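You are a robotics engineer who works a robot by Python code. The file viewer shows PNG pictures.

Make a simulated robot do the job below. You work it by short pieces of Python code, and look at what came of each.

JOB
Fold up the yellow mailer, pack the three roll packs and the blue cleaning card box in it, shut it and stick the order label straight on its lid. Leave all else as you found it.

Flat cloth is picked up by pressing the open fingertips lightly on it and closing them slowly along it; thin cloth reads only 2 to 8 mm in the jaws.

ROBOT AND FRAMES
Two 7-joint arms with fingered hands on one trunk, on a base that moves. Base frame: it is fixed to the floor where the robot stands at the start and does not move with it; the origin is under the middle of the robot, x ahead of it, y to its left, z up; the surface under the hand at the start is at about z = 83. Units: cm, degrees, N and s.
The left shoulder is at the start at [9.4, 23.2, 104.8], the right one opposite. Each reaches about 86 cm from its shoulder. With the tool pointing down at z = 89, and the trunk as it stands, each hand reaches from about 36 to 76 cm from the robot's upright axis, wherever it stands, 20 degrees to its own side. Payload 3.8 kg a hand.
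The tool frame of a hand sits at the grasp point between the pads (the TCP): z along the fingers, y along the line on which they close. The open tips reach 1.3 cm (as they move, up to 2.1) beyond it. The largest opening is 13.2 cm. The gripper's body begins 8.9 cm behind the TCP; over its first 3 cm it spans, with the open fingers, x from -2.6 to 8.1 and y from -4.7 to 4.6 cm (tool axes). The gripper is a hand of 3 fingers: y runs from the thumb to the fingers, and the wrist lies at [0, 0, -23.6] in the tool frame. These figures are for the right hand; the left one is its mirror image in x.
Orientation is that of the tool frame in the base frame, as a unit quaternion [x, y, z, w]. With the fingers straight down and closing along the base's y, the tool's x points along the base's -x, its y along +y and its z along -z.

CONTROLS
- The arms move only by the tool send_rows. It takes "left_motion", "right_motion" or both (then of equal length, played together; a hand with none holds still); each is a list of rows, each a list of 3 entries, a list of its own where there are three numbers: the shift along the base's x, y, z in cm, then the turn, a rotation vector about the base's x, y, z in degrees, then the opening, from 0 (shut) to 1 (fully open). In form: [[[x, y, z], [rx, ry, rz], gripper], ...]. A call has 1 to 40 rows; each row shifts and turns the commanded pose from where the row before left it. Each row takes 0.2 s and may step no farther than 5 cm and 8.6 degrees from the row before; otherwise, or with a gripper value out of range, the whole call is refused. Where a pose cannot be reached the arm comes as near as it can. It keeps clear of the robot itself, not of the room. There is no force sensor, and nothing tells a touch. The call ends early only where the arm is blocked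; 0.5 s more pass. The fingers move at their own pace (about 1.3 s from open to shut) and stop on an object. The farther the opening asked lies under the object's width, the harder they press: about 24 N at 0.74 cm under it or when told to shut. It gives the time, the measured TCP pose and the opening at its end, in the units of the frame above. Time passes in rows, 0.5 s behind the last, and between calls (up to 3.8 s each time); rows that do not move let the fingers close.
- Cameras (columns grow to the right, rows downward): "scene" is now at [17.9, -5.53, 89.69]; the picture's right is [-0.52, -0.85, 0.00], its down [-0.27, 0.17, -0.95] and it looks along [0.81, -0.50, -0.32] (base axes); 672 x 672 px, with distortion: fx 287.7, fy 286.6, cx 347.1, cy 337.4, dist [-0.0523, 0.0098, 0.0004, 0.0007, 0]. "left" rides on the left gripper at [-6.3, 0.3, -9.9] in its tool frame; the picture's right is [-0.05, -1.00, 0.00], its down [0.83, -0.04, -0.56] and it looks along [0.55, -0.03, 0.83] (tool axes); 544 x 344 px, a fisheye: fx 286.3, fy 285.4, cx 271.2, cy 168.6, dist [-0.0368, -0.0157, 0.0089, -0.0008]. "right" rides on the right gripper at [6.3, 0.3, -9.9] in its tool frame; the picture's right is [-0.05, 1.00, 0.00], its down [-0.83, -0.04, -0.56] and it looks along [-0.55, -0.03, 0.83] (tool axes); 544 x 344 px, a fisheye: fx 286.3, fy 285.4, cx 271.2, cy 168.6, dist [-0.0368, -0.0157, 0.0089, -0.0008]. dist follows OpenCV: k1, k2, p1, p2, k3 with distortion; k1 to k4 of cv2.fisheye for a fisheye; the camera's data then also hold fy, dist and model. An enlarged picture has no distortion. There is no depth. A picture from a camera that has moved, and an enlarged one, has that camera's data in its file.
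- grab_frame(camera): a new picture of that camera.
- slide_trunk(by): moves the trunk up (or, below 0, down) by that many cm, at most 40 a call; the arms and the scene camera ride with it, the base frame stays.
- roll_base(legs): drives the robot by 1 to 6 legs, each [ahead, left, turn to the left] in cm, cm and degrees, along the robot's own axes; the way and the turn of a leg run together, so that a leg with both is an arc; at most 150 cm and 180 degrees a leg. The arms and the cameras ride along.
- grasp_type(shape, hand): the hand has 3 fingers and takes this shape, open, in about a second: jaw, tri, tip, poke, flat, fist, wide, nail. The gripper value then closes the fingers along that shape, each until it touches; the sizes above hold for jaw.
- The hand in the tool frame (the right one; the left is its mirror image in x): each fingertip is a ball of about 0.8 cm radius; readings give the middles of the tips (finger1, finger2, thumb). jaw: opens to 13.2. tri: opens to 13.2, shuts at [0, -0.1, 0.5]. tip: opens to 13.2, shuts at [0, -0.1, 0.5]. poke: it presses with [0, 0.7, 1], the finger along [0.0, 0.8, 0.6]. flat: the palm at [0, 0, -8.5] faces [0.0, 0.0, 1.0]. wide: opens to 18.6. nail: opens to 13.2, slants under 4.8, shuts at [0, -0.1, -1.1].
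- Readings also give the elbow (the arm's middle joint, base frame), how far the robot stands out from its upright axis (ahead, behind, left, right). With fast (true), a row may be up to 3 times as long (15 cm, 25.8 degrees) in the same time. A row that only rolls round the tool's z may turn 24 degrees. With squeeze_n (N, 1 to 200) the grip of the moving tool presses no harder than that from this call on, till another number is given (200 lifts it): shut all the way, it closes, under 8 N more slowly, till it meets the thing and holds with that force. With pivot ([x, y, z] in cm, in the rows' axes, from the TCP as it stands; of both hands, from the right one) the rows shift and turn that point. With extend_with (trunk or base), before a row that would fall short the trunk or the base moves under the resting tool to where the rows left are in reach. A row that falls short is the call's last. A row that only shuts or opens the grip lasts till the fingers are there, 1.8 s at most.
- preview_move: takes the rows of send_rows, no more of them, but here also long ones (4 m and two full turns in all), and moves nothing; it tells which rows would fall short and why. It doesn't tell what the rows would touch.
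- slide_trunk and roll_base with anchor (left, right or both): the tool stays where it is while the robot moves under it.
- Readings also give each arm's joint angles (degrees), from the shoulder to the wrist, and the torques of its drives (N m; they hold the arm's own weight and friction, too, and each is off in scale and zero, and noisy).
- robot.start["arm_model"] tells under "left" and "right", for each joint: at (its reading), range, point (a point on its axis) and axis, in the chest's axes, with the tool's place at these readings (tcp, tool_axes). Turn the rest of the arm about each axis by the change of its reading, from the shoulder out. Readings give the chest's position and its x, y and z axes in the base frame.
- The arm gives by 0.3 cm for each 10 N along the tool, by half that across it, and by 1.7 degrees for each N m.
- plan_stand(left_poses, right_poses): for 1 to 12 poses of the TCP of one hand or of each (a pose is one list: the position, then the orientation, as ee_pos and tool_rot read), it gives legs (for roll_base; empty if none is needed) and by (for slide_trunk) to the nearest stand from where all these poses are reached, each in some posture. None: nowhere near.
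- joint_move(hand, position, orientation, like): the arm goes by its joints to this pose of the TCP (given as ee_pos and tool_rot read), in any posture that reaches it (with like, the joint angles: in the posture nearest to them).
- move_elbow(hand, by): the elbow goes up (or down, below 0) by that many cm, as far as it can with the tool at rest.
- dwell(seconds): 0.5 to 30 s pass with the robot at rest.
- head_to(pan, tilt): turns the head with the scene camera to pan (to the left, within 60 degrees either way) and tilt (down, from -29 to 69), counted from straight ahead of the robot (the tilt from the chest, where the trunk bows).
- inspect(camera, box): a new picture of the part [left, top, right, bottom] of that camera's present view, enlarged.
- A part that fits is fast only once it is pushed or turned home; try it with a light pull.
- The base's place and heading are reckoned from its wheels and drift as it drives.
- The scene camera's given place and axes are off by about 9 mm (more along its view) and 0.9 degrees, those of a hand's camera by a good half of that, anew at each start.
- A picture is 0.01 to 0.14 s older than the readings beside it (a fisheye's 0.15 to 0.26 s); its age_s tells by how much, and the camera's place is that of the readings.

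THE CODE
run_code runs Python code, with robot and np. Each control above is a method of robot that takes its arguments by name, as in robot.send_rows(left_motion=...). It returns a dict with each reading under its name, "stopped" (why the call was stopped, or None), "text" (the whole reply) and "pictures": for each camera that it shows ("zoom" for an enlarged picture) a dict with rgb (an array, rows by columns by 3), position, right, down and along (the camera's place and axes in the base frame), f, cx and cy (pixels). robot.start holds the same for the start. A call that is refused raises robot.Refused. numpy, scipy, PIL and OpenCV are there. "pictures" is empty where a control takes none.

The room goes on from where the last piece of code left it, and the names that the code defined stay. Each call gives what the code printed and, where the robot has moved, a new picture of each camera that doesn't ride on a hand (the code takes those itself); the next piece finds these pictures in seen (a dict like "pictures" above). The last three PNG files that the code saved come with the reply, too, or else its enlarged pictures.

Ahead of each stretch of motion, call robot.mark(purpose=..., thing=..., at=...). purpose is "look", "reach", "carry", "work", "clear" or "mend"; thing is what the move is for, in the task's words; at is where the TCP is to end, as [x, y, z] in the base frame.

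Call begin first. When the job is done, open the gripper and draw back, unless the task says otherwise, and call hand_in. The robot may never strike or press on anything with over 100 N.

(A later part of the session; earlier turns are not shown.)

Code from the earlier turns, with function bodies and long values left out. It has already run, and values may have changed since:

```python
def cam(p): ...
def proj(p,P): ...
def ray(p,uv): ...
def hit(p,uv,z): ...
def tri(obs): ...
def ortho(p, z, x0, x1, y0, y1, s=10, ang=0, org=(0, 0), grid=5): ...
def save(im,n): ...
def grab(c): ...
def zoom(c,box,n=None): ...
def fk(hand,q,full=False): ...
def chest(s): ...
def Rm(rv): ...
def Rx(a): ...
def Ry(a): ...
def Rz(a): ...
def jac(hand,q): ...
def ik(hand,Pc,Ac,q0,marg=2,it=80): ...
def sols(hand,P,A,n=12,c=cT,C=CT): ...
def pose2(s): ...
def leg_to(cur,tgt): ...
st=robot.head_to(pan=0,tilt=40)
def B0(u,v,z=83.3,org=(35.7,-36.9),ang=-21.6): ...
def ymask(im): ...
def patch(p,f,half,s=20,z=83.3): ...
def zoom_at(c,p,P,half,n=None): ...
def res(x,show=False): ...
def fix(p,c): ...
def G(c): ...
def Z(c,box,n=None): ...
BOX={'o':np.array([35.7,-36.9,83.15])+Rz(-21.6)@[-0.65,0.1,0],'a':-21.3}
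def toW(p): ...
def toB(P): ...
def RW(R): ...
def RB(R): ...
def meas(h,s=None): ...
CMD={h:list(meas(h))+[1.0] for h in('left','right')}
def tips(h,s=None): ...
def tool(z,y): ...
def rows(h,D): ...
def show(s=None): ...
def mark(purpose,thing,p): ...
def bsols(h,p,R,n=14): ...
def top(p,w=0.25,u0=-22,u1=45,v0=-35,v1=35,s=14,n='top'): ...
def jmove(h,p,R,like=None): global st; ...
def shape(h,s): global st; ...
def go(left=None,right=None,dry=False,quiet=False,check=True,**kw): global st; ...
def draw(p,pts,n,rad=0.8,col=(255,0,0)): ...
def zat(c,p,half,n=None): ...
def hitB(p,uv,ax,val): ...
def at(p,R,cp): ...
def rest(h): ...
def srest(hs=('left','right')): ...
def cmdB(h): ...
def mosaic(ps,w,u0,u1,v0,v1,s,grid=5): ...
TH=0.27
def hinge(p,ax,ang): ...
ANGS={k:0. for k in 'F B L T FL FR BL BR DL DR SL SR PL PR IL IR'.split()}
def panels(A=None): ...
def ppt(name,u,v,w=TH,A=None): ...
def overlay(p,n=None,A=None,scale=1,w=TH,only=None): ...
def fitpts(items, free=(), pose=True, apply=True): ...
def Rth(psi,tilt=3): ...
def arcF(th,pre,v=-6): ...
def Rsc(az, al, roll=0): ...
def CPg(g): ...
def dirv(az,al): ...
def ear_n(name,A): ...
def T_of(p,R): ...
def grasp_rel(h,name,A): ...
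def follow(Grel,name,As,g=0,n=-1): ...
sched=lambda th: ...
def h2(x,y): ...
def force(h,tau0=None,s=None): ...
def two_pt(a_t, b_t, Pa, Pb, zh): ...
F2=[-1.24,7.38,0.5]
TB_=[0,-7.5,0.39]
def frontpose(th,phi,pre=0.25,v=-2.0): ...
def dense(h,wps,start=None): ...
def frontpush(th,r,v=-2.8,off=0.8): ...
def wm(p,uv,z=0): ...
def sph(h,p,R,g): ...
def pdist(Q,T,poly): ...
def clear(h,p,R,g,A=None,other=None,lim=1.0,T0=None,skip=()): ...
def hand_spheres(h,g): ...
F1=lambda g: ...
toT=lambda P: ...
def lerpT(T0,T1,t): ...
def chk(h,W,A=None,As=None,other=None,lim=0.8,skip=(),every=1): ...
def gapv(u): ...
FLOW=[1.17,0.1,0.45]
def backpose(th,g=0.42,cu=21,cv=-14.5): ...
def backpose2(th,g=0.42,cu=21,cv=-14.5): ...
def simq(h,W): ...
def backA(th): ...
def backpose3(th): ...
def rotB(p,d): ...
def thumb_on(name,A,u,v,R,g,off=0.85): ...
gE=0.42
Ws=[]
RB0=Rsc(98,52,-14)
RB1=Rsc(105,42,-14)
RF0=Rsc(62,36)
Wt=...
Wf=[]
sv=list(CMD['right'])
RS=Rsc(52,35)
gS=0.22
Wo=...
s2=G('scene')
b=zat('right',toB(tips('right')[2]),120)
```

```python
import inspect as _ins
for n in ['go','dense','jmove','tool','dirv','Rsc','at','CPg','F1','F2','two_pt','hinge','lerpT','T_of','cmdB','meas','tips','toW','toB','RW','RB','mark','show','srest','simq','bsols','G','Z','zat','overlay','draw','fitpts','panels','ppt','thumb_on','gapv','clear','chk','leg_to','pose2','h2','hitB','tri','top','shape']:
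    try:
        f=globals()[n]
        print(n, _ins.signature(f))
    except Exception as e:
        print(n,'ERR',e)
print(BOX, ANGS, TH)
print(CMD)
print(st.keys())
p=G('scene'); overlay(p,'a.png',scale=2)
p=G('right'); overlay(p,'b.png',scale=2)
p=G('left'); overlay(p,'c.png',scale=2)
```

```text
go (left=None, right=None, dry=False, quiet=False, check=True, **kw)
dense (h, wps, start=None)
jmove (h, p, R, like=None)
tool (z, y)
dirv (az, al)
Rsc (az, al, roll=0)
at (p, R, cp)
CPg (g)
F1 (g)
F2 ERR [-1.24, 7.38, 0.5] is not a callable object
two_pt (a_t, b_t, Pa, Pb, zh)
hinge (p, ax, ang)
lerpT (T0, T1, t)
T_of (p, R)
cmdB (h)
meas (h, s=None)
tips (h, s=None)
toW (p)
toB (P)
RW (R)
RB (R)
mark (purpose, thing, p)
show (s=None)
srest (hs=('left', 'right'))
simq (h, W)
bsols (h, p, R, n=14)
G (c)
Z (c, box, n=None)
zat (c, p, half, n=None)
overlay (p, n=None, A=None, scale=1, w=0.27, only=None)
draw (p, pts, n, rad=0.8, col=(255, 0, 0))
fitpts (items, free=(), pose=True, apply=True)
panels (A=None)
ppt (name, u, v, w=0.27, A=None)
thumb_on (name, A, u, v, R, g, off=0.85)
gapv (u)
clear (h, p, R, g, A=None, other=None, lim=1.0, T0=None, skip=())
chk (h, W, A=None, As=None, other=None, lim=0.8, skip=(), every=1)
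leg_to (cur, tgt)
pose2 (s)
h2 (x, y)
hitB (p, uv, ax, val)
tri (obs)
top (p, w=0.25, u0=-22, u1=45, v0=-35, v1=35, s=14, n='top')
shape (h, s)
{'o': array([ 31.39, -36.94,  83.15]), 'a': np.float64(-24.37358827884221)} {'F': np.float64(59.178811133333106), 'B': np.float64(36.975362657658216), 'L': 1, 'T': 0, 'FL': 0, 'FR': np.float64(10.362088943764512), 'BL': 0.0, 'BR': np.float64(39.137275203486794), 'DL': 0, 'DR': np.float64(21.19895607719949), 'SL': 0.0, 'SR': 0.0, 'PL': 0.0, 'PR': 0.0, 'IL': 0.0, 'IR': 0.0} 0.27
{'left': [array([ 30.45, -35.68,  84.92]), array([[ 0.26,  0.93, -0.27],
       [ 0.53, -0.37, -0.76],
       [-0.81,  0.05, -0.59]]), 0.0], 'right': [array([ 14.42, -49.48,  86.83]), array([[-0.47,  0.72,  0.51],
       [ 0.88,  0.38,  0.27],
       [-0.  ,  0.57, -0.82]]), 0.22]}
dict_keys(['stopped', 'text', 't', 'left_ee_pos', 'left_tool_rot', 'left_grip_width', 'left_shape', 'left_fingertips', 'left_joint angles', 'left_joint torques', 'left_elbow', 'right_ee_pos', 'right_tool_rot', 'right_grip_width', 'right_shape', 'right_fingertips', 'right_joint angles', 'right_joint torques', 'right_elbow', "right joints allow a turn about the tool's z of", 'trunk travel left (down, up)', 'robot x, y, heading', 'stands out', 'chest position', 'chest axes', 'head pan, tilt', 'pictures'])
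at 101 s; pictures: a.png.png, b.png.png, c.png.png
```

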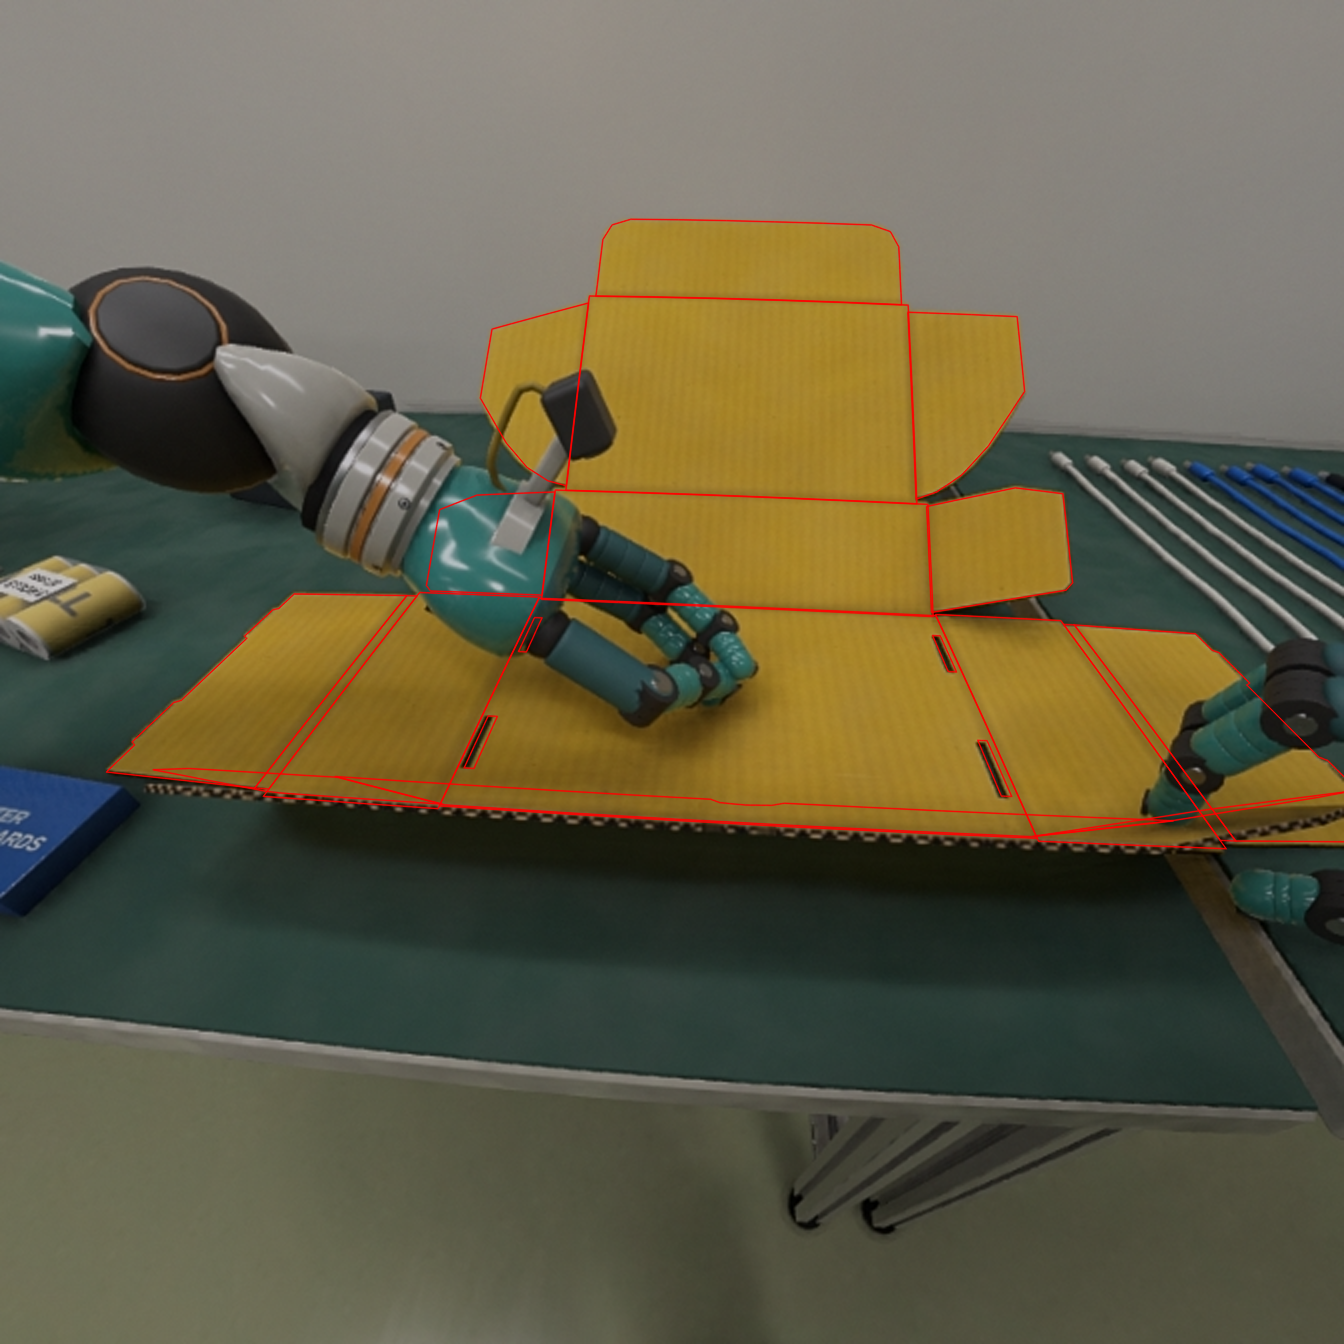

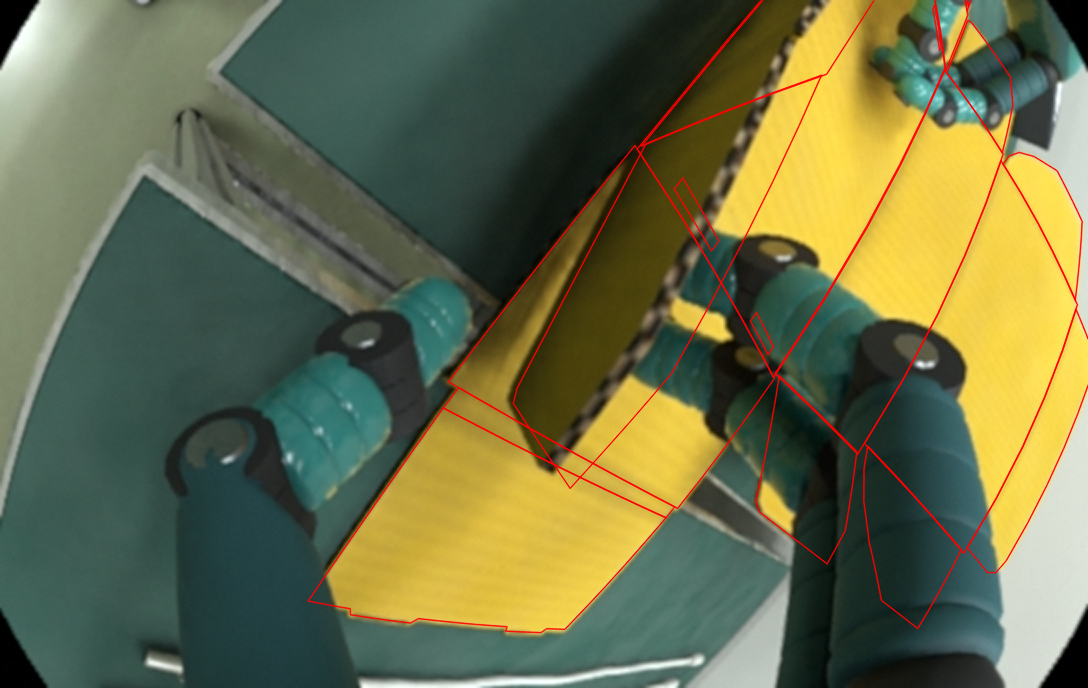

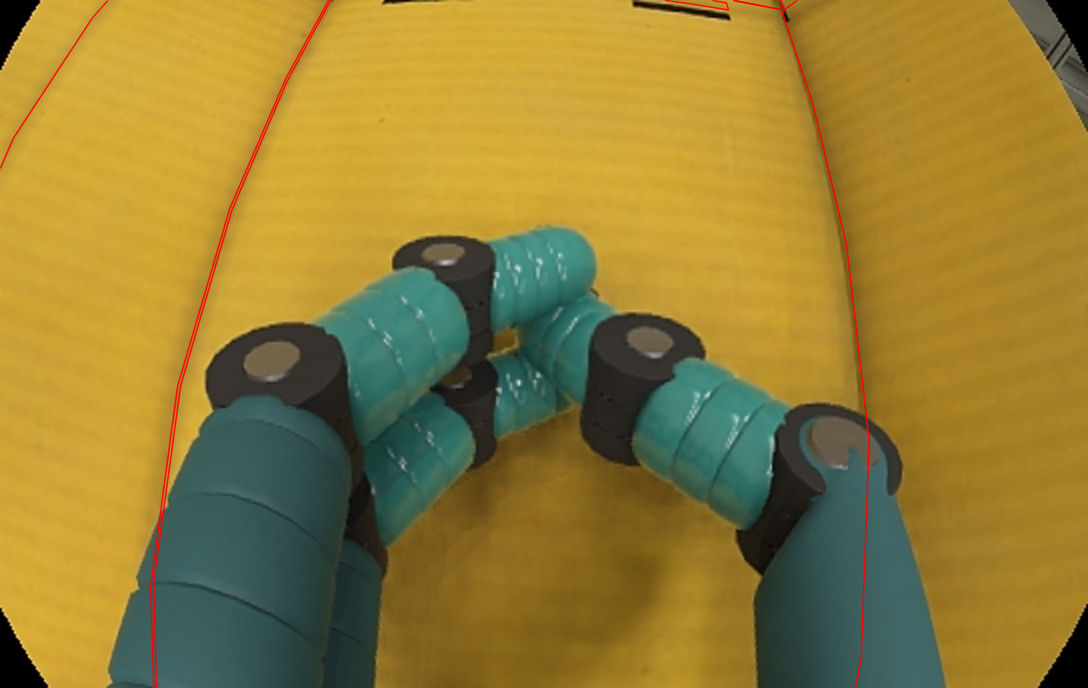

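```python
print(tips('right'), tips('left'))
print(cmdB('right'), cmdB('left'))
for g in [0,0.1,0.22,0.5,0.75,1]: print(g,CPg(g),F1(g))
print(TB_,FLOW,F2)
print(gapv(-11),gapv(-8.5),gapv(0),gapv(8.5))
print(st['text'])
```

```text
[[ 16.11 -47.39  87.75]
 [ 16.83 -49.57  87.67]
 [ 13.22 -50.13  85.53]] [[ 30.49 -36.82  86.02]
 [ 30.94 -35.38  84.16]
 [ 30.56 -35.81  85.2 ]]
(array([-10.28, -18.43,   3.68]), array([[-0.79,  0.5 ,  0.35],
       [ 0.61,  0.65,  0.45],
       [-0.  ,  0.57, -0.82]])) (array([-1.38,  0.76,  1.77]), array([[ 0.02,  1.  ,  0.06],
       [ 0.59,  0.04, -0.81],
       [-0.81,  0.05, -0.59]]))
0 [0, -0.9, 0.4] [1.22, 0.8, 0.5]
0.1 [0, -1.56, 0.4] [1.22, 1.46, 0.5]
0.22 [0, -2.352, 0.4] [1.22, 2.252, 0.5]
0.5 [0, -4.2, 0.4] [1.22, 4.1, 0.5]
0.75 [0, -5.85, 0.4] [1.22, 5.749999999999999, 0.5]
1 [0, -7.5, 0.4] [1.22, 7.3999999999999995, 0.5]
[0, -7.5, 0.39] [1.17, 0.1, 0.45] [-1.24, 7.38, 0.5]
-19.572722244410482 -19.580527417571457 -19.607065006318773 -19.633602595066087
t: 100.8
left_ee_pos: [30.75, -35.79, 85.32]
left_tool_rot: [0.743, 0.489, -0.364, 0.277]
left_grip_width: 0.0
left_shape: jaw
left_fingertips: [[-1.17, 0.18, 0.45], [1.2, -0.04, 0.31], [0.04, -0.18, 0.14]]
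left_joint angles: [62.5, 51.0, -74.2, 100.7, -69.3, 30.0, -147.0]
left_joint torques: [11.5, 4.76, 3.18, 2.33, -0.61, 0.39, 0.02]
left_elbow: [32.27, 10.42, 107.69]
right_ee_pos: [14.52, -49.5, 86.75]
right_tool_rot: [0.491, 0.817, 0.258, 0.158]
right_grip_width: 3.15
right_shape: jaw
right_fingertips: [[1.12, 2.53, 0.56], [-1.15, 2.17, 0.41], [0.06, -1.88, 0.16]]
right_joint angles: [11.2, 73.4, -26.1, 143.4, 52.8, -56.1, 14.7]
right_joint torques: [4.72, 7.87, 3.81, 2.39, -0.1, 0.22, -0.15]
right_elbow: [-22.04, -73.09, 107.34]
right joints allow a turn about the tool's z of: [210.0, -190.0]
trunk travel left (down, up): [-47.8, 0.3]
robot x, y, heading: [-7.85, -19.83, -20.8]
stands out: [47.2, 28.0, 49.2, 61.7]
chest position: [-9.44, -19.3, 118.17]
chest axes: [[0.9255, -0.3519, -0.14], [0.3554, 0.9347, 0.0], [0.1309, -0.0497, 0.9901]]
head pan, tilt: [-0.1, 39.9]
at 101 s; pictures: none, as the robot has not moved
```

```python
def earang(S,Wl,set_=37):
    # smallest ear angle that clears a side panel at S, wall at Wl
    S_,W_=np.radians([S,Wl])
    for e in np.arange(set_,120,0.5):
        E=np.radians(e); h=0.3*np.sin(W_)+7.65*np.sin(E)*np.cos(W_); x=7.65*np.cos(E)-0.2
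        if h*np.cos(S_)-x*np.sin(S_)>=0.15: return e
    return 120
def AS(S,F=59,B=37): return dict(SR=S,F=F,B=B,FR=earang(S,F,36),BR=earang(S,B,39))
g=0.4
def sc(u,v,w,az,al,n=-1,roll=0,g=g):
    R=Rsc(az,al,roll); return (at((u,v,w),R,CPg(g)),R,g,n)
W=[sc(-10.2,-19.8,1.0,52,35,-2),sc(-9.9,-19.8,-0.25,52,35,-2),sc(-8.8,-19.8,-0.25,52,35,-2),sc(-8.8,-19.7,0.5,54,42),sc(-8.6,-19.1,1.6,56,50)]
As=[AS(0)]*6+[AS(8),AS(18)]
chk('right',W,As=As)
print(simq('right',W))
```

```text
right 0 [ -9.4 -18.1   3.5] {'table': ('thtip', 0.65), 'FR': ('f1tip', -0.7)}
right 1 [ -8.6 -17.7   3.4] {'table': ('thtip', 0.15), 'FR': ('f1tip', 0.63)}
right 2 [ -8.4 -17.7   2.7] {'table': ('thtip', -0.48), 'FR': ('f1tip', 0.47), 'SR': ('thtip', 0.63)}
right 3 [ -8.3 -17.7   2.1] {'table': ('thtip', -1.1), 'FR': ('f1tip', 0.32), 'SR': ('thtip', 0.5)}
right 4 [ -7.7 -17.7   2.1] {'table': ('thtip', -1.1), 'FR': ('f1tip', 0.7), 'SR': ('thtip', -0.03)}
right 5 [ -7.2 -17.7   2.1] {'table': ('thtip', -1.1), 'SR': ('thtip', -0.51), 'PR': ('thd', 0.54)}
right 6 [ -7.4 -17.8   3.2] {'table': ('thtip', -0.35), 'SR': ('thtip', -0.36), 'PR': ('thd', 0.58)}
right 7 [ -7.5 -17.5   4.6] {'table': ('thtip', 0.75), 'SR': ('thtip', -0.49), 'PR': ('thd', 0.68)}
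[(array([ 13.14,  72.08, -27.07, 141.86,  53.48, -56.99,  14.32]), array([-33.13, -54.39,  23.7 ]), np.float64(0.0002962179580350059)), (array([ 15.08,  70.63, -28.07, 140.41,  53.66, -57.9 ,  13.93]), array([-32.4 , -53.95,  23.06]), np.float64(0.00018374436887153212)), (array([ 14.89,  69.98, -28.75, 139.55,  52.92, -57.48,  13.36]), array([-32.47, -53.82,  22.67]), np.float64(0.012104271747418486)), (array([ 14.71,  69.33, -29.41, 138.67,  52.23, -57.03,  12.77]), array([-32.54, -53.67,  22.29]), np.float64(0.012109915903857486)), (array([ 15.57,  69.04, -29.59, 137.74,  52.88, -57.07,  12.25]), array([-32.2 , -53.55,  22.21]), np.float64(0.010857384263447088)), (array([ 16.44,  68.75, -29.78, 136.8 ,  53.55, -57.13,  11.71]), array([-31.85, -53.42,  22.14]), np.float64(0.011124016592404265)), (array([  9.94,  72.12, -26.32, 137.09,  55.29, -45.65,   6.66]), array([-34.3 , -54.6 ,  23.56]), np.float64(0.015986972499963253)), (array([  4.53,  74.9 , -24.16, 136.38,  59.1 , -32.95,   0.05]), array([-36.14, -55.39,  24.93]), np.float64(0.003600040666570979))]
at 101 s; pictures: none, as the robot has not moved
```

```python
mark('work','right side wall of the yellow mailer',W[-1][0])
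go(right=W[:3])
go(right=W[3:])
p=G('scene'); overlay(p,'a',scale=2)
p=G('right'); overlay(p,'b',scale=2)
```

```text
left tcp [-1.08  0.81  2.18] err [0.3  0.06 0.41] rot err [-0.4  -0.35  0.25] w 0.0 
  tips [[-0.89, -0.23, 2.88], [-1.08, 1.26, 1.02], [-1.25, 0.71, 2.06]] 
  q [62.5, 51.0, -74.2, 100.7, -69.3, 30.0, -147.1] elbow [-18.74  43.5   24.54] 
  tau [11.43, 4.58, 3.6, 2.68, -0.5, 0.47, -0.01]
right tcp [ -7.33 -17.44   2.08] err [-0.18  0.25 -0.03] rot err [-0.26  0.19  0.15] w 5.31 
  tips [[-6.41, -14.25, 3.57], [-4.47, -15.82, 3.61], [-9.0, -19.59, -0.29]] 
  q [16.9, 68.5, -30.2, 137.0, 53.5, -57.8, 12.0] elbow [-31.41 -53.37  21.83] 
  tau [7.11, 8.3, 5.46, 0.4, -1.34, 0.46, -0.31]
left tcp [-1.07  0.81  2.11] err [0.31 0.05 0.34] rot err [-0.26 -0.32  0.24] w 0.0 
  tips [[-0.88, -0.23, 2.81], [-1.07, 1.26, 0.95], [-1.24, 0.71, 1.99]] 
  q [62.6, 51.0, -74.2, 100.7, -69.4, 30.0, -147.0] elbow [-18.74  43.5   24.54] 
  tau [10.74, 4.85, 3.38, 2.57, -0.4, 0.53, -0.08]
right tcp [ -7.22 -17.21   4.46] err [ 0.28  0.26 -0.11] rot err [-0.17 -0.38  0.07] w 5.1 
  tips [[-6.81, -14.37, 6.71], [-4.77, -15.81, 6.75], [-8.21, -18.75, 1.57]] 
  q [5.0, 74.4, -24.3, 136.5, 58.3, -33.4, 0.4] elbow [-36.11 -55.43  24.44] 
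  tau [4.83, 8.45, 4.72, 2.87, -0.12, 0.79, -0.19]
at 104 s; pictures: scene, a.png, b.png
```

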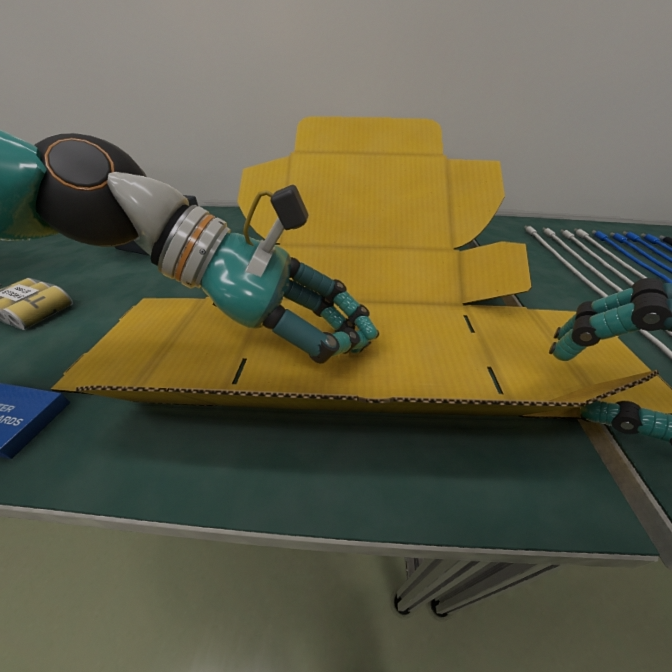

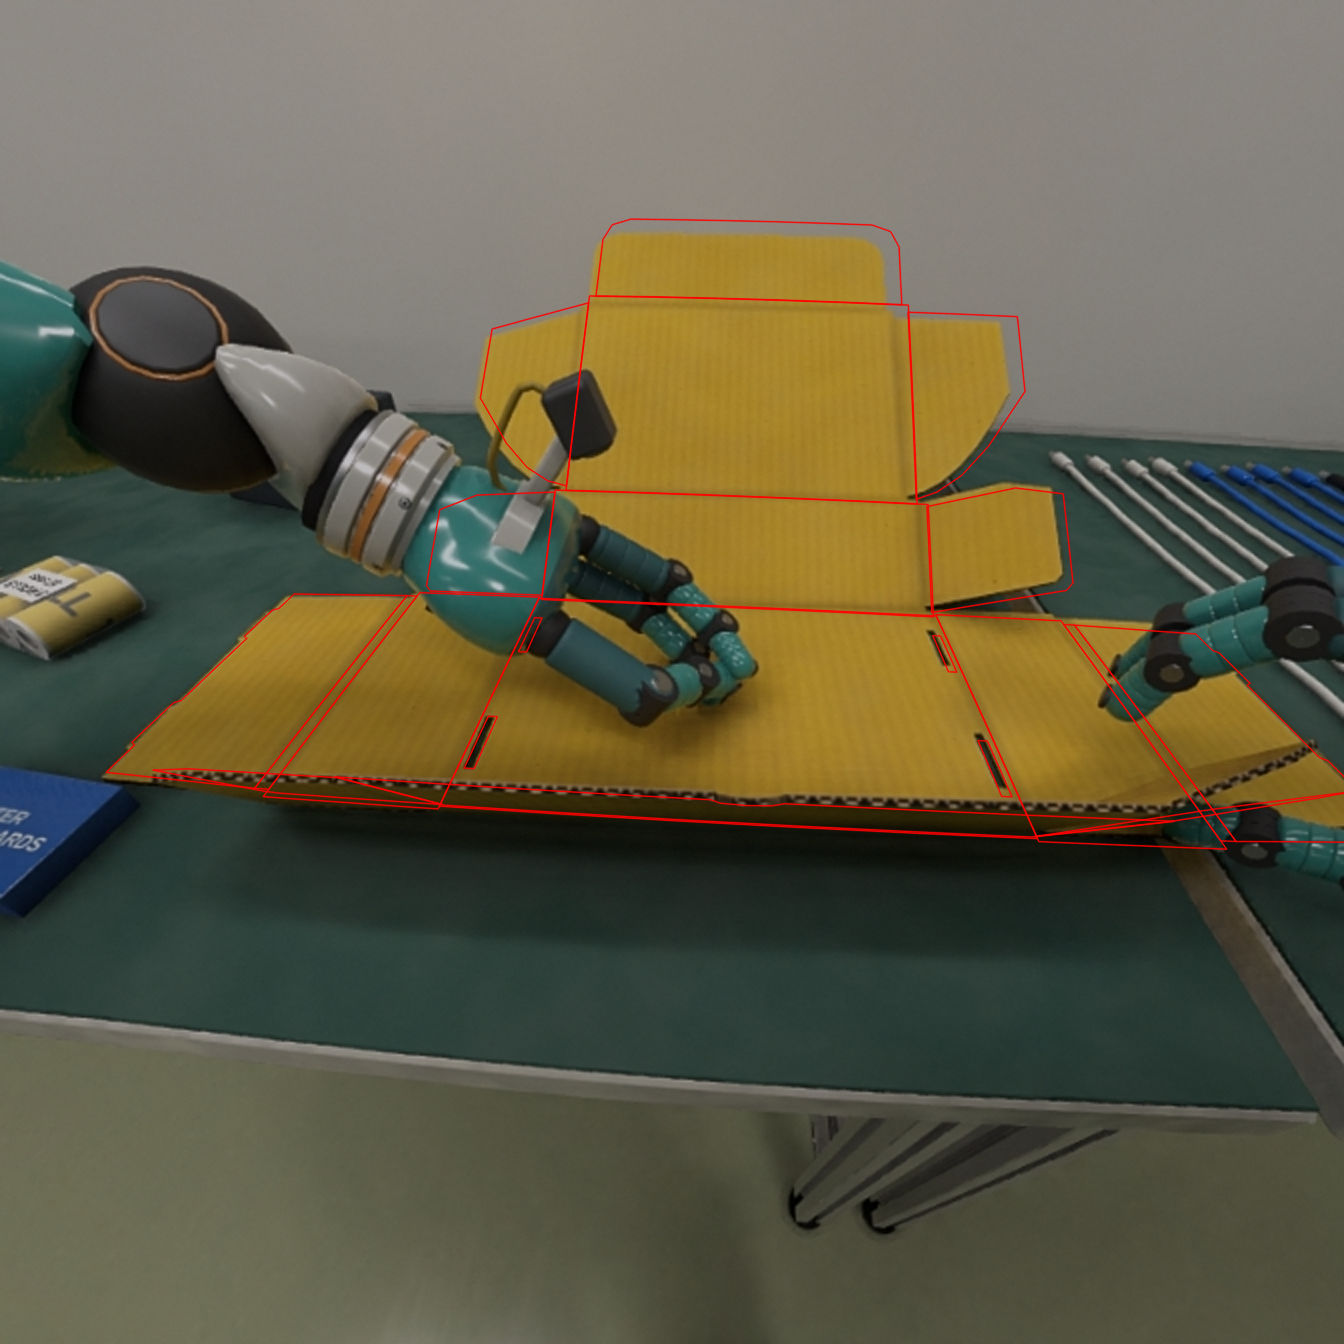

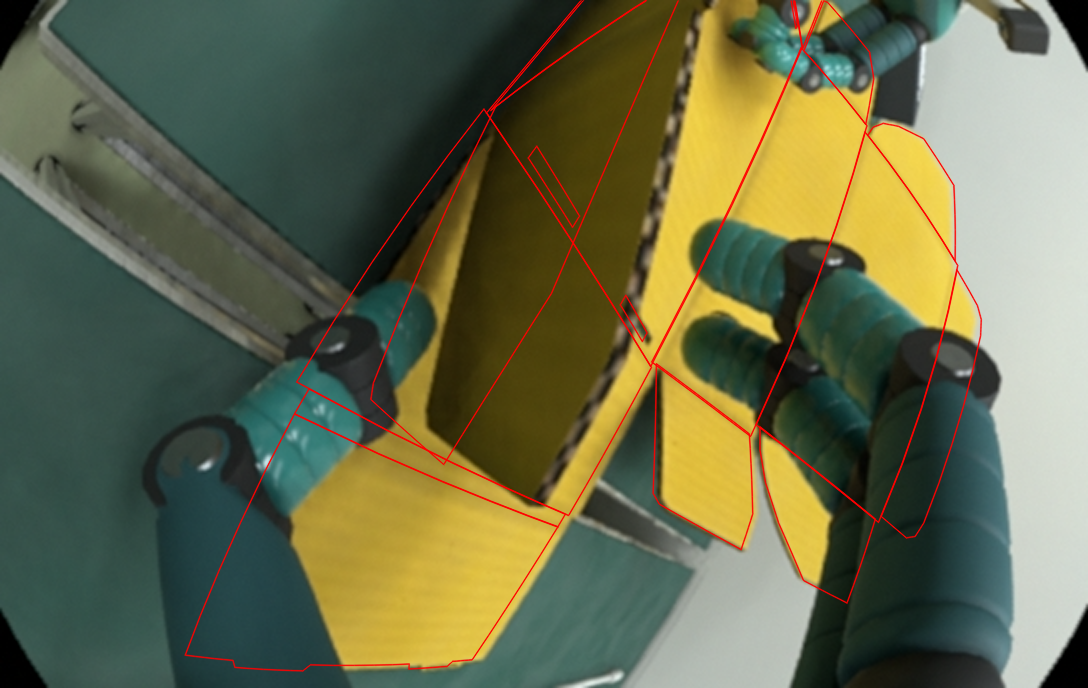

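```python
S_,n_=hand_spheres('right',0.4)
for s_,n in zip(S_,n_):
    if n.startswith('th'): print(n,np.round(s_,2))
ps=G('scene'); pr=G('right')
zat('scene',(0,-12.5,0),70,'a'); zat('scene',(0,12.5,0),70,'b'); zat('right',(-8,-19,1),80,'c')
```

```text
thtip [ 0.   -3.54  0.4   0.85]
thd [ 0.   -4.01 -0.42  0.87]
thd [ 0.   -4.36 -1.66  0.97]
thm [ 0.   -4.88 -2.53  0.95]
thm [ 0.   -5.2  -3.55  1.02]
thm [ 0.   -5.52 -4.57  1.1 ]
thp [ 0.   -4.94 -5.52  1.1 ]
thp [ 0.   -4.42 -6.78  1.13]
thp [ 0.   -3.91 -8.04  1.17]
thp [ 0.   -3.39 -9.3   1.2 ]
at 104 s; pictures: a.png, b.png, c.png
```

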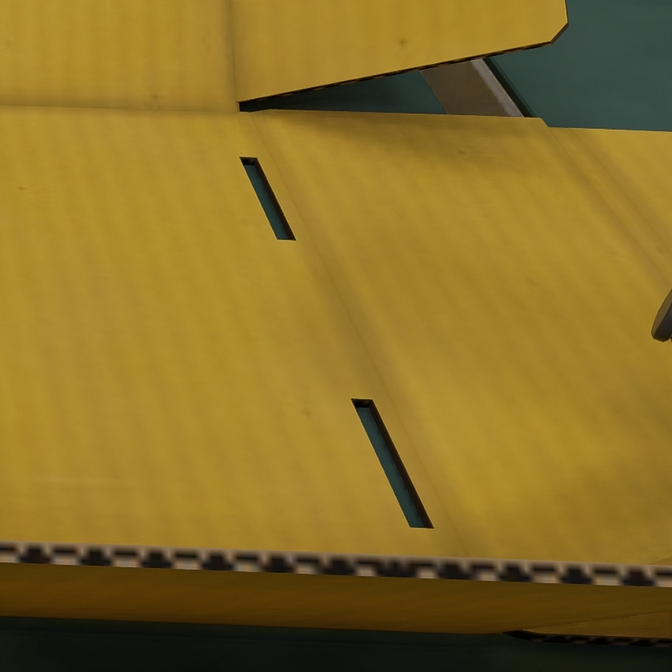

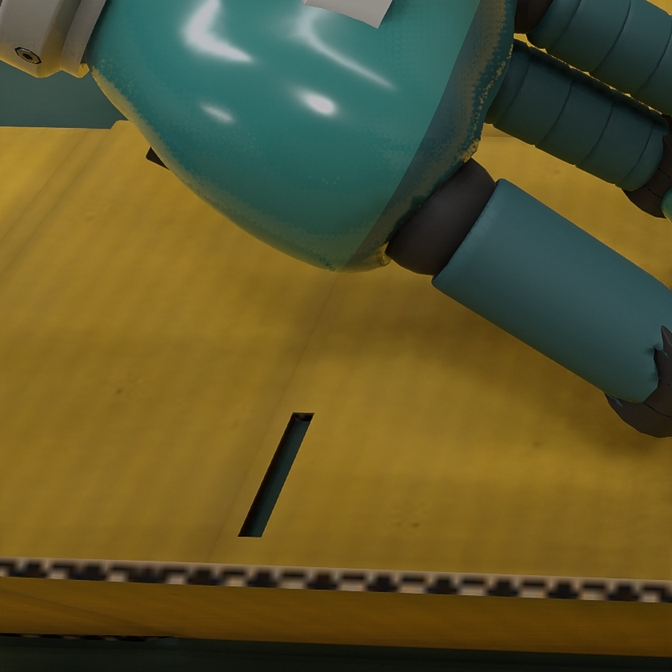

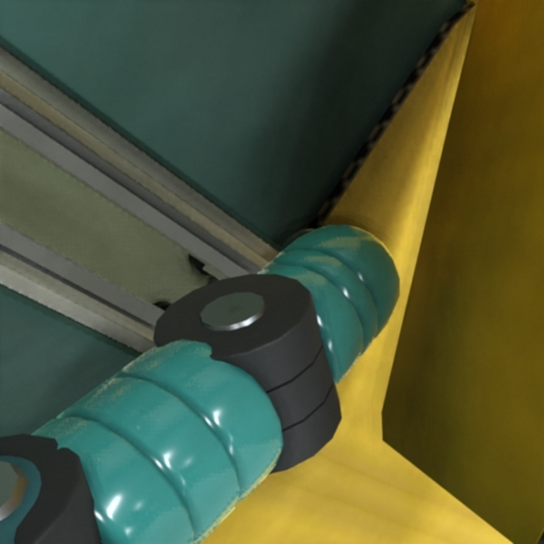

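```python
za=zat('scene',(0,-12.5,0),70,'a'); zb=zat('scene',(0,12.5,0),70,'b')
print(type(za), za.keys() if hasattr(za,'keys') else '')
fitpts([(za,(240,157),'base',6.2,-12.2),(za,(295,240),'base',2.7,-12.68),(za,(351,399),'base',-2.7,-12.2),(za,(434,528),'base',-6.2,-12.68),
        (zb,(292,413),'base',-2.7,12.68),(zb,(262,537),'base',-6.2,12.2),(zb,(314,413),'base',-2.7,12.2),
        (ps,h2(1170,807),'F',-16.5,-12.8,0.135),(ps,h2(1313,745),'FR',-14.75,-20.8,0.135),(pr,h2(540,502),'FR',-14.75,-20.8,0.135),(pr,h2(428,425),'FR',-9.0,-20.7,0.135)],free=['F','FR'])
print(BOX,gapv(-9),toB(tips('right')))
overlay(ps,'a',scale=2); overlay(pr,'b',scale=2)
```

```text
<class 'dict'> dict_keys(['position', 'right', 'down', 'along', 'f', 'cx', 'cy', 'age_s', 'rgb', 'cam'])
d pose [0.19 0.1  1.36] {'F': np.float64(60.4), 'FR': np.float64(19.5)} res [0.05 0.03 0.04 0.04 0.03 0.03 0.03 0.02 0.19 0.09 0.2 ]
{'o': array([ 31.6 , -36.92,  83.15]), 'a': np.float64(-23.013925359979286)} -19.474004524578103 [[ -7.34 -14.3    6.71]
 [ -5.34 -15.79   6.75]
 [ -8.84 -18.65   1.57]]
at 104 s; pictures: a.png, b.png
```

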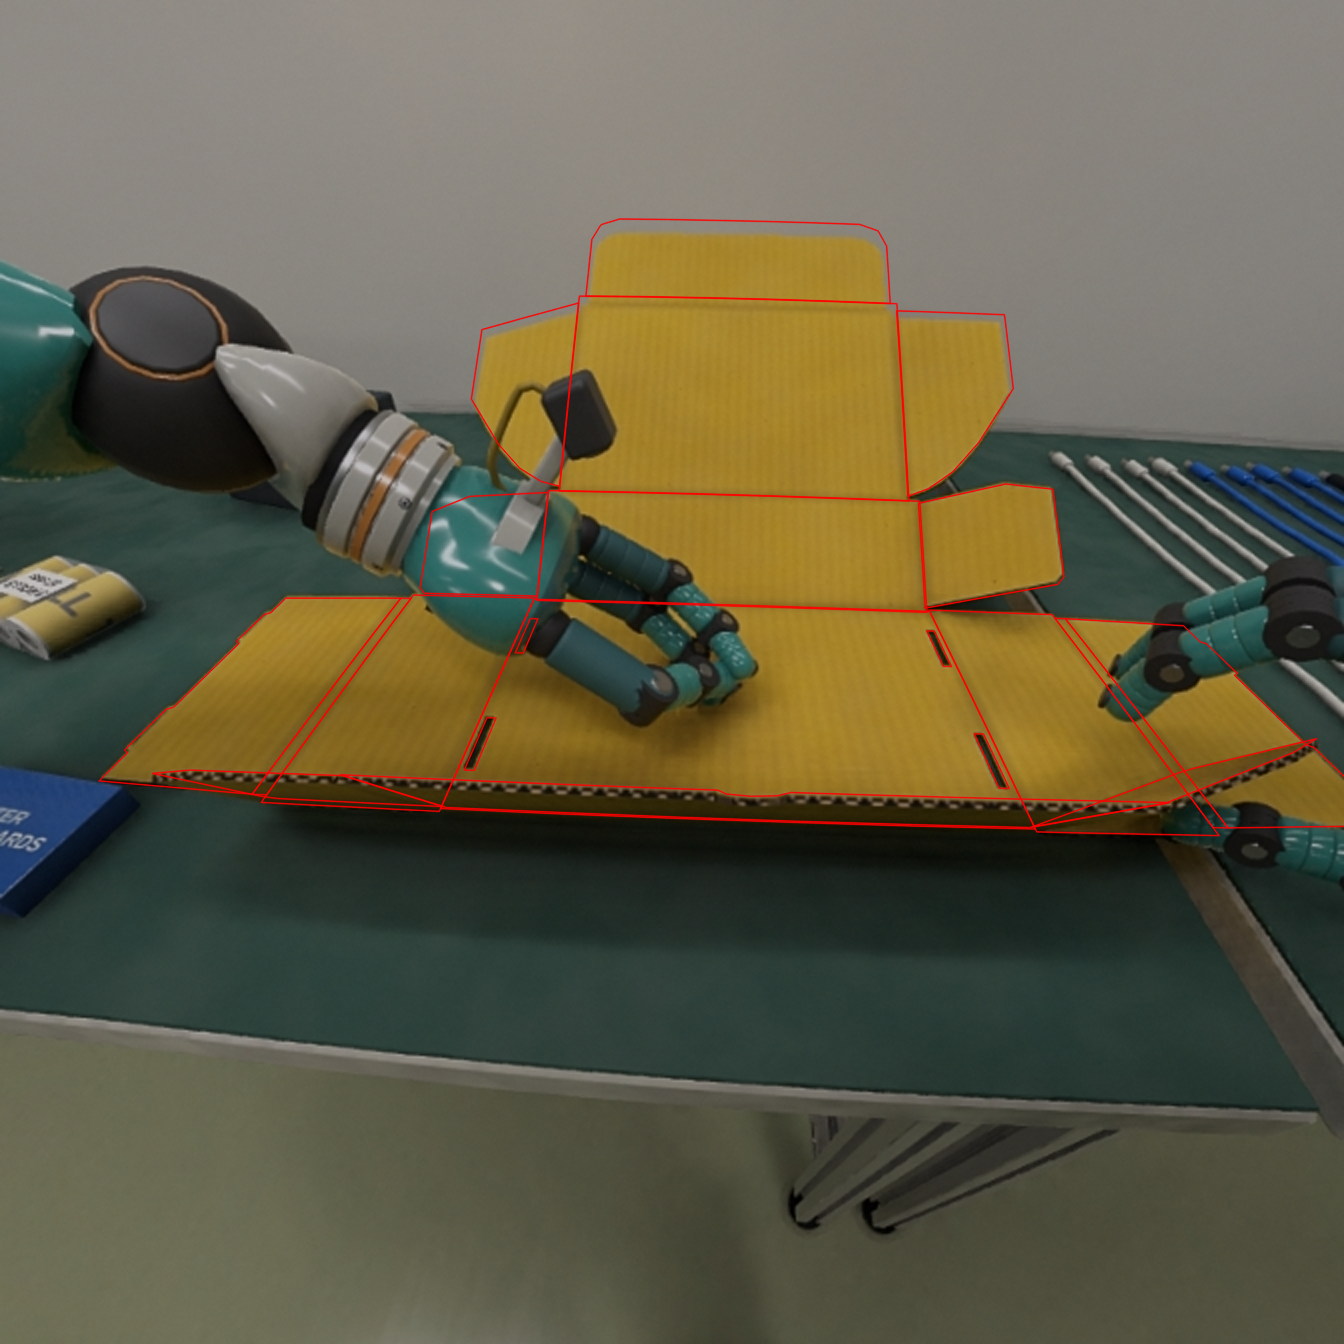

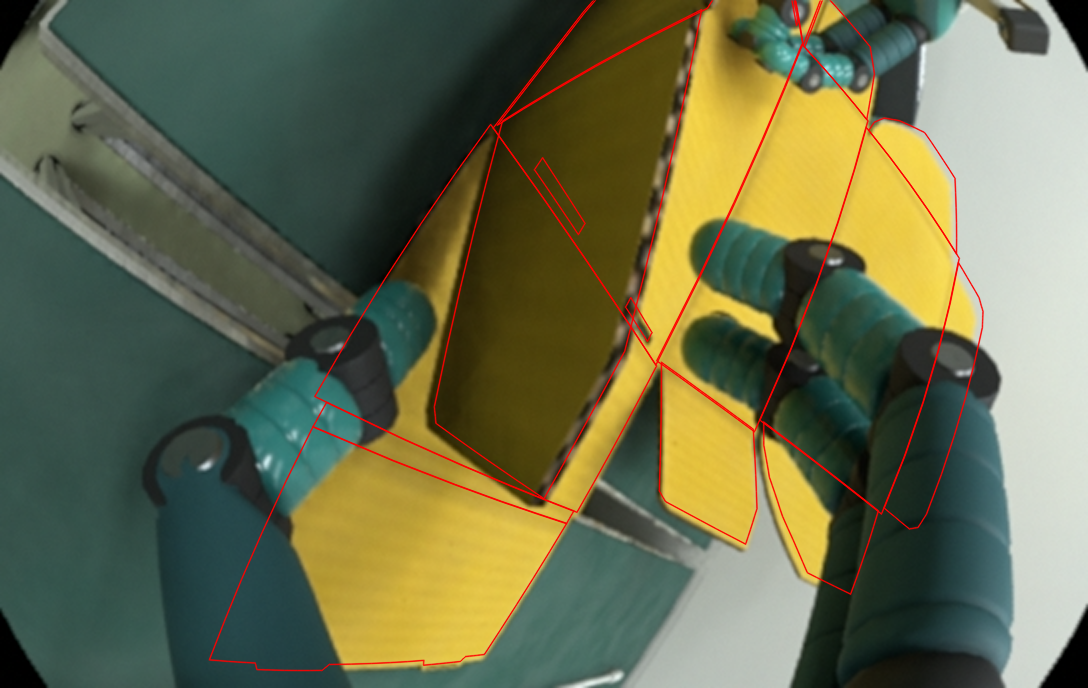

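```python
ANGS['B']=35.6
def ev(az,al,roll,g,ball=(-9.2,-19.5,-0.7),A=None):
    R=Rsc(az,al,roll); p=at(ball,R,CPg(g)); S_,n_=hand_spheres('right',g); T=S_[[i for i,n in enumerate(n_) if n.startswith('th')]]
    d=R@(T[0,:3]-T[2,:3]); d/=np.linalg.norm(d)
    q=simq('right',[(p,R,g,4)])[-1]
    print((az,al,roll,g),'y',R[:,1],'d',d,'beta %.0f desc %.0f'%(np.degrees(np.arctan2(d[1],-d[2])),np.degrees(np.arcsin(-d[2]))),'f',p+R@F1(g),(p+R@(F1(g)*np.array([-1,1,1])))[2].round(1),'\n   q',q[0].round(),'e %.2f'%q[2],clear('right',p,R,g,A,lim=0.7))
for c in [(52,35,0,0.4),(45,28,0,0.4),(45,28,30,0.5),(45,28,-30,0.5),(35,30,30,0.6),(35,30,45,0.7),(25,32,30,0.6),(25,32,15,0.5),(20,32,20,0.6),(25,35,45,0.8)]: ev(*c)
```

```text
(52, 35, 0, 0.4) y [0.5  0.65 0.57] d [ 0.51  0.66 -0.55] beta 50 desc 33 f [ -6.61 -14.2    3.22] 3.2 
   q [ 17.  68. -31. 136.  54. -56.  10.] e 0.01 {'table': ('thtip', -1.55), 'SR': ('thtip', 0.09)}
(45, 28, 0, 0.4) y [0.62 0.62 0.47] d [ 0.54  0.54 -0.65] beta 40 desc 40 f [ -5.67 -14.25   2.49] 2.5 
   q [ 23.  63. -33. 136.  51. -70.  20.] e 0.00 {'table': ('thtip', -1.55), 'SR': ('thtip', 0.09)}
(45, 28, 30, 0.5) y [0.89 0.19 0.41] d [ 0.58  0.37 -0.72] beta 27 desc 46 f [ -2.11 -16.79   2.87] 2.3 
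   q [ 19.  60. -26. 133.  53. -73.  43.] e 0.00 {'table': ('thtip', -1.55), 'SR': ('thtip', 0.09)}
(45, 28, -30, 0.5) y [0.19 0.89 0.41] d [ 0.37  0.58 -0.72] beta 39 desc 46 f [ -8.74 -11.68   2.3 ] 2.9 
   q [ 28.  66. -41. 139.  48. -69.  -3.] e 0.00 {'table': ('thtip', -1.55), 'F': ('f1tip', -0.13), 'FR': ('f1tip', 0.47), 'SR': ('thtip', 0.09)}
(35, 30, 30, 0.6) y [0.9  0.02 0.43] d [ 0.59  0.28 -0.76] beta 21 desc 49 f [ -0.66 -18.1    3.68] 3.1 
   q [ 16.  56. -22. 135.  46. -77.  51.] e 0.00 {'table': ('thtip', -1.55), 'SR': ('thtip', 0.09)}
(35, 30, 45, 0.7) y [ 0.91 -0.23  0.35] d [ 0.51  0.26 -0.82] beta 18 desc 55 f [  0.88 -20.83   3.51] 2.6 
   q [ 14.  54. -18. 133.  47. -78.  61.] e 0.00 {'table': ('thtip', -1.55), 'SR': ('thtip', 0.09)}
(25, 32, 30, 0.6) y [ 0.88 -0.14  0.46] d [ 0.65  0.19 -0.73] beta 14 desc 47 f [ -0.69 -19.67   3.95] 3.3 
   q [ 12.  50. -19. 138.  37. -82.  58.] e 0.00 {'table': ('thtip', -1.55), 'SR': ('thtip', 0.09)}
(25, 32, 15, 0.5) y [0.85 0.11 0.51] d [ 0.71  0.25 -0.66] beta 21 desc 41 f [ -2.34 -17.37   3.63] 3.3 
   q [ 14.  52. -24. 139.  35. -81.  48.] e 0.00 {'table': ('thtip', -1.55), 'SR': ('thtip', 0.09)}
(20, 32, 20, 0.6) y [ 0.87 -0.05  0.5 ] d [ 0.67  0.17 -0.72] beta 13 desc 46 f [ -0.88 -18.75   4.23] 3.8 
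   q [ 14.  49. -22. 139.  32. -85.  55.] e 0.00 {'table': ('thtip', -1.55), 'SR': ('thtip', 0.09)}
(25, 35, 45, 0.8) y [ 0.82 -0.4   0.41] d [ 0.53  0.24 -0.82] beta 16 desc 55 f [  1.23 -23.25   4.69] 3.7 
   q [  7.  48. -12. 137.  37. -79.  66.] e 0.00 {'table': ('thtip', -1.55), 'SR': ('thtip', 0.09)}
at 104 s; pictures: none, as the robot has not moved
```

```python
g=0.5
def sc(u,v,w,az=45,al=28,roll=30,n=-1,g=0.5):
    R=Rsc(az,al,roll); return (at((u,v,w),R,CPg(g)),R,g,n)
W=[sc(-10.0,-19.2,1.5,50,39,15,-3,0.45),sc(-10.5,-19.55,0.8,n=-3),sc(-10.1,-19.6,-0.75,n=-2),sc(-9.1,-19.6,-0.75,n=-2)]
chk('right',W)
mark('mend','right side wall of the yellow mailer',W[-1][0])
go(right=W)
srest(['right'])
zat('right',(-8.8,-19.5,0),80,'a'); zat('scene',(-8.8,-19.5,0),56,'b')
```

```text
right 0 [ -7.9 -17.5   4.4] {'table': ('thtip', 0.67), 'SR': ('thtip', 0.71)}
right 1 [ -7.7 -17.7   4.3] {'table': ('thtip', 0.64)}
right 2 [ -7.5 -17.8   4.2] {'table': ('thtip', 0.65)}
right 3 [ -7.3 -18.2   3.7] {'table': ('thtip', 0.38)}
right 4 [ -7.1 -18.5   3.3] {'table': ('thtip', 0.15)}
right 5 [ -6.9 -18.9   2.9] {'table': ('thtip', -0.05)}
right 6 [ -6.7 -18.9   2.1] {'table': ('thtip', -0.82)}
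right 7 [ -6.5 -18.9   1.3] {'table': ('thtip', -1.6)}
right 8 [ -6.  -18.9   1.3] {'table': ('thtip', -1.6), 'SR': ('thtip', 0.42)}
right 9 [ -5.5 -18.9   1.3] {'table': ('thtip', -1.6), 'SR': ('thtip', 0.07)}
left tcp [-1.24  0.75  2.12] err [0.31 0.05 0.35] rot err [-0.27 -0.31  0.24] w 0.0 
  tips [[-1.07, -0.3, 2.82], [-1.23, 1.2, 0.96], [-1.31, 0.71, 2.1]] 
  q [62.7, 51.0, -74.2, 100.8, -69.5, 29.9, -146.9] elbow [-17.89  43.84  24.54] 
  tau [10.92, 4.29, 3.33, 2.44, -0.35, 0.56, -0.06]
right tcp [ -5.46 -18.83   1.19] err [ 0.02  0.11 -0.12] rot err [-0.2   0.12  0.32] w 6.74 
  tips [[-1.94, -16.73, 2.71], [-1.28, -19.06, 2.14], [-9.12, -19.52, -0.97]] 
  q [20.6, 60.5, -26.9, 132.1, 53.7, -72.6, 42.9] elbow [-31.12 -50.11  18.56] 
  tau [6.5, 8.01, 5.02, 3.14, -0.14, 0.61, -0.16]
right rest [ -5.3  -19.06   1.09] err [ 0.18 -0.11 -0.22] rot [-0.35  0.1   0.28] tips [[-1.77, -16.96, 2.6], [-1.12, -19.28, 2.04], [-8.96, -19.75, -1.07]]
at 106 s; pictures: scene, a.png, b.png
```

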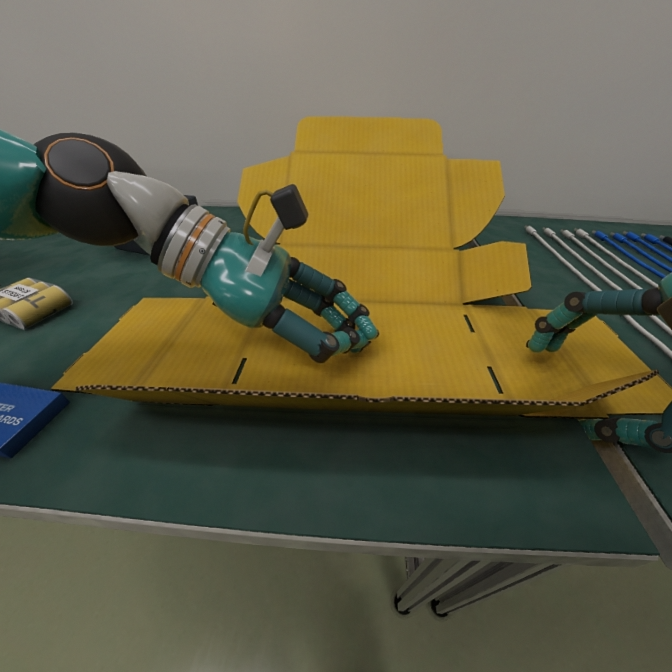

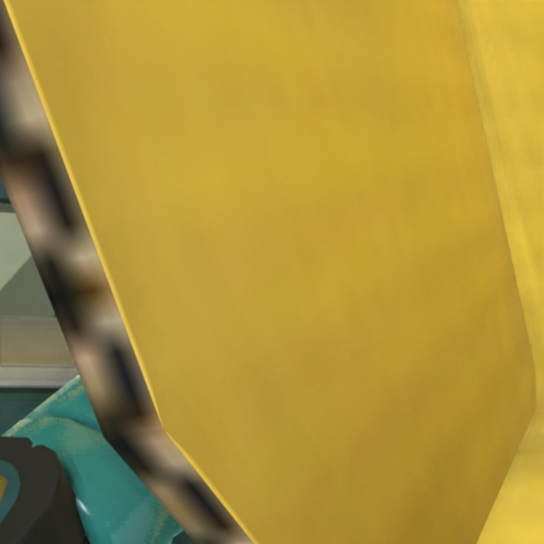

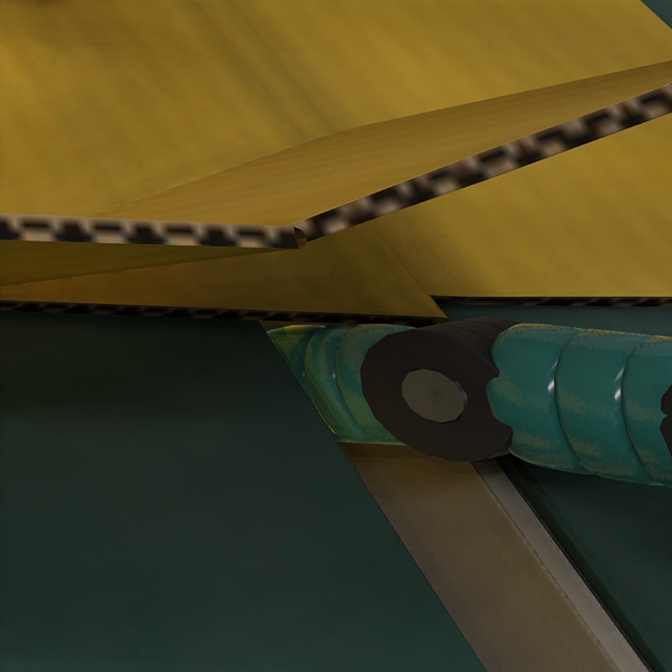

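```python
def AS(S,F=60,B=35.6): return dict(SR=S,F=F,B=B,FR=earang(S,F,19.5),BR=earang(S,B,39))
def und(S,az,al,roll,u=-7.9,r=6.6,off=1.3,g=0.5,n=-1):
    b=ppt('SR',u,-13-r,-off,{'SR':S}); return sc(*b,az,al,roll,n,g)
W=[sc(-8.5,-19.6,-0.6),sc(-8.1,-19.6,0.2,45,33,28),und(22,46,37,25),und(32,46,40,22),und(42,46,42,20),und(52,46,42,20)]
chk('right',W,As=[AS(s) for s in(4,13,22,32,42,52)])
print([ (q.round().tolist(),round(e,2)) for q,_,e in simq('right',W)])
print([(s,AS(s)['FR'],AS(s)['BR']) for s in(22,32,42,52,70)])
```

```text
right 0 [ -4.9 -18.9   1.5] {'table': ('thtip', -1.45), 'SR': ('thd', -0.1)}
right 1 [ -4.7 -18.9   2.6] {'table': ('thtip', -0.65), 'SR': ('thd', -0.07), 'PR': ('thd', 0.47)}
right 2 [ -4.7 -18.9   3.9] {'table': ('thtip', 0.43), 'SR': ('thd', -0.1), 'PR': ('thd', 0.29), 'IR': ('thd', 0.55)}
right 3 [ -4.9 -18.5   5.2] {'SR': ('thd', 0.18), 'PR': ('thd', 0.5), 'IR': ('thd', 0.67)}
right 4 [ -5.  -17.9   6.4] {'SR': ('thtip', 0.45), 'PR': ('thd', 0.75)}
right 5 [ -5.  -17.3   7.4] {'SR': ('thtip', 0.45), 'IR': ('body', 0.78)}
[([21.0, 61.0, -27.0, 131.0, 54.0, -72.0, 43.0], np.float64(0.01)), ([17.0, 62.0, -24.0, 133.0, 54.0, -66.0, 40.0], np.float64(0.0)), ([15.0, 64.0, -21.0, 134.0, 56.0, -61.0, 35.0], np.float64(0.01)), ([13.0, 66.0, -20.0, 136.0, 55.0, -58.0, 33.0], np.float64(0.0)), ([13.0, 66.0, -19.0, 138.0, 55.0, -57.0, 32.0], np.float64(0.0)), ([14.0, 66.0, -19.0, 139.0, 55.0, -59.0, 34.0], np.float64(0.0))]
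[(22, np.float64(37.0), np.float64(39.0)), (32, np.float64(49.5), np.float64(39.0)), (42, np.float64(59.5), np.float64(47.0)), (52, np.float64(67.5), np.float64(57.0)), (70, np.float64(79.0), np.float64(73.0))]
at 106 s; pictures: none, as the robot has not moved
```

```python
W=[sc(-8.5,-19.6,-0.6),sc(-8.1,-19.6,0.2,45,33,28),und(22,46,37,25,off=1.2),und(32,46,40,22,off=1.0),und(42,46,43,20,off=0.85)]
mark('work','right side wall of the yellow mailer',W[-1][0])
go(right=W)
ps=G('scene'); pr=G('right')
overlay(ps,'a',scale=2,A=AS(42)); overlay(pr,'b',scale=2,A=AS(42))
```

```text
left tcp [-0.91  0.65  2.32] err [ 0.64 -0.04  0.55] rot err [-0.52 -0.51  0.12] w 0.0 
  tips [[-0.74, -0.39, 3.02], [-0.84, 1.05, 1.22], [-0.97, 0.61, 2.3]] 
  q [62.5, 50.9, -74.0, 100.6, -69.3, 29.9, -147.2] elbow [-17.97  43.8   24.59] 
  tau [9.49, 4.13, 1.62, 2.7, -0.53, 1.21, -0.01]
right tcp [ -5.05 -17.52   6.62] err [-0.    0.16 -0.18] rot err [-0.32 -0.67  0.4 ] w 6.68 
  tips [[-2.45, -15.15, 9.22], [-1.28, -17.26, 8.65], [-7.93, -18.44, 3.57]] 
  q [12.0, 65.2, -18.6, 138.2, 53.8, -56.9, 31.9] elbow [-35.06 -52.24  20.62] 
  tau [7.83, 7.02, 6.08, 3.56, -0.51, 1.66, -0.13]
at 108 s; pictures: scene, a.png, b.png
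```

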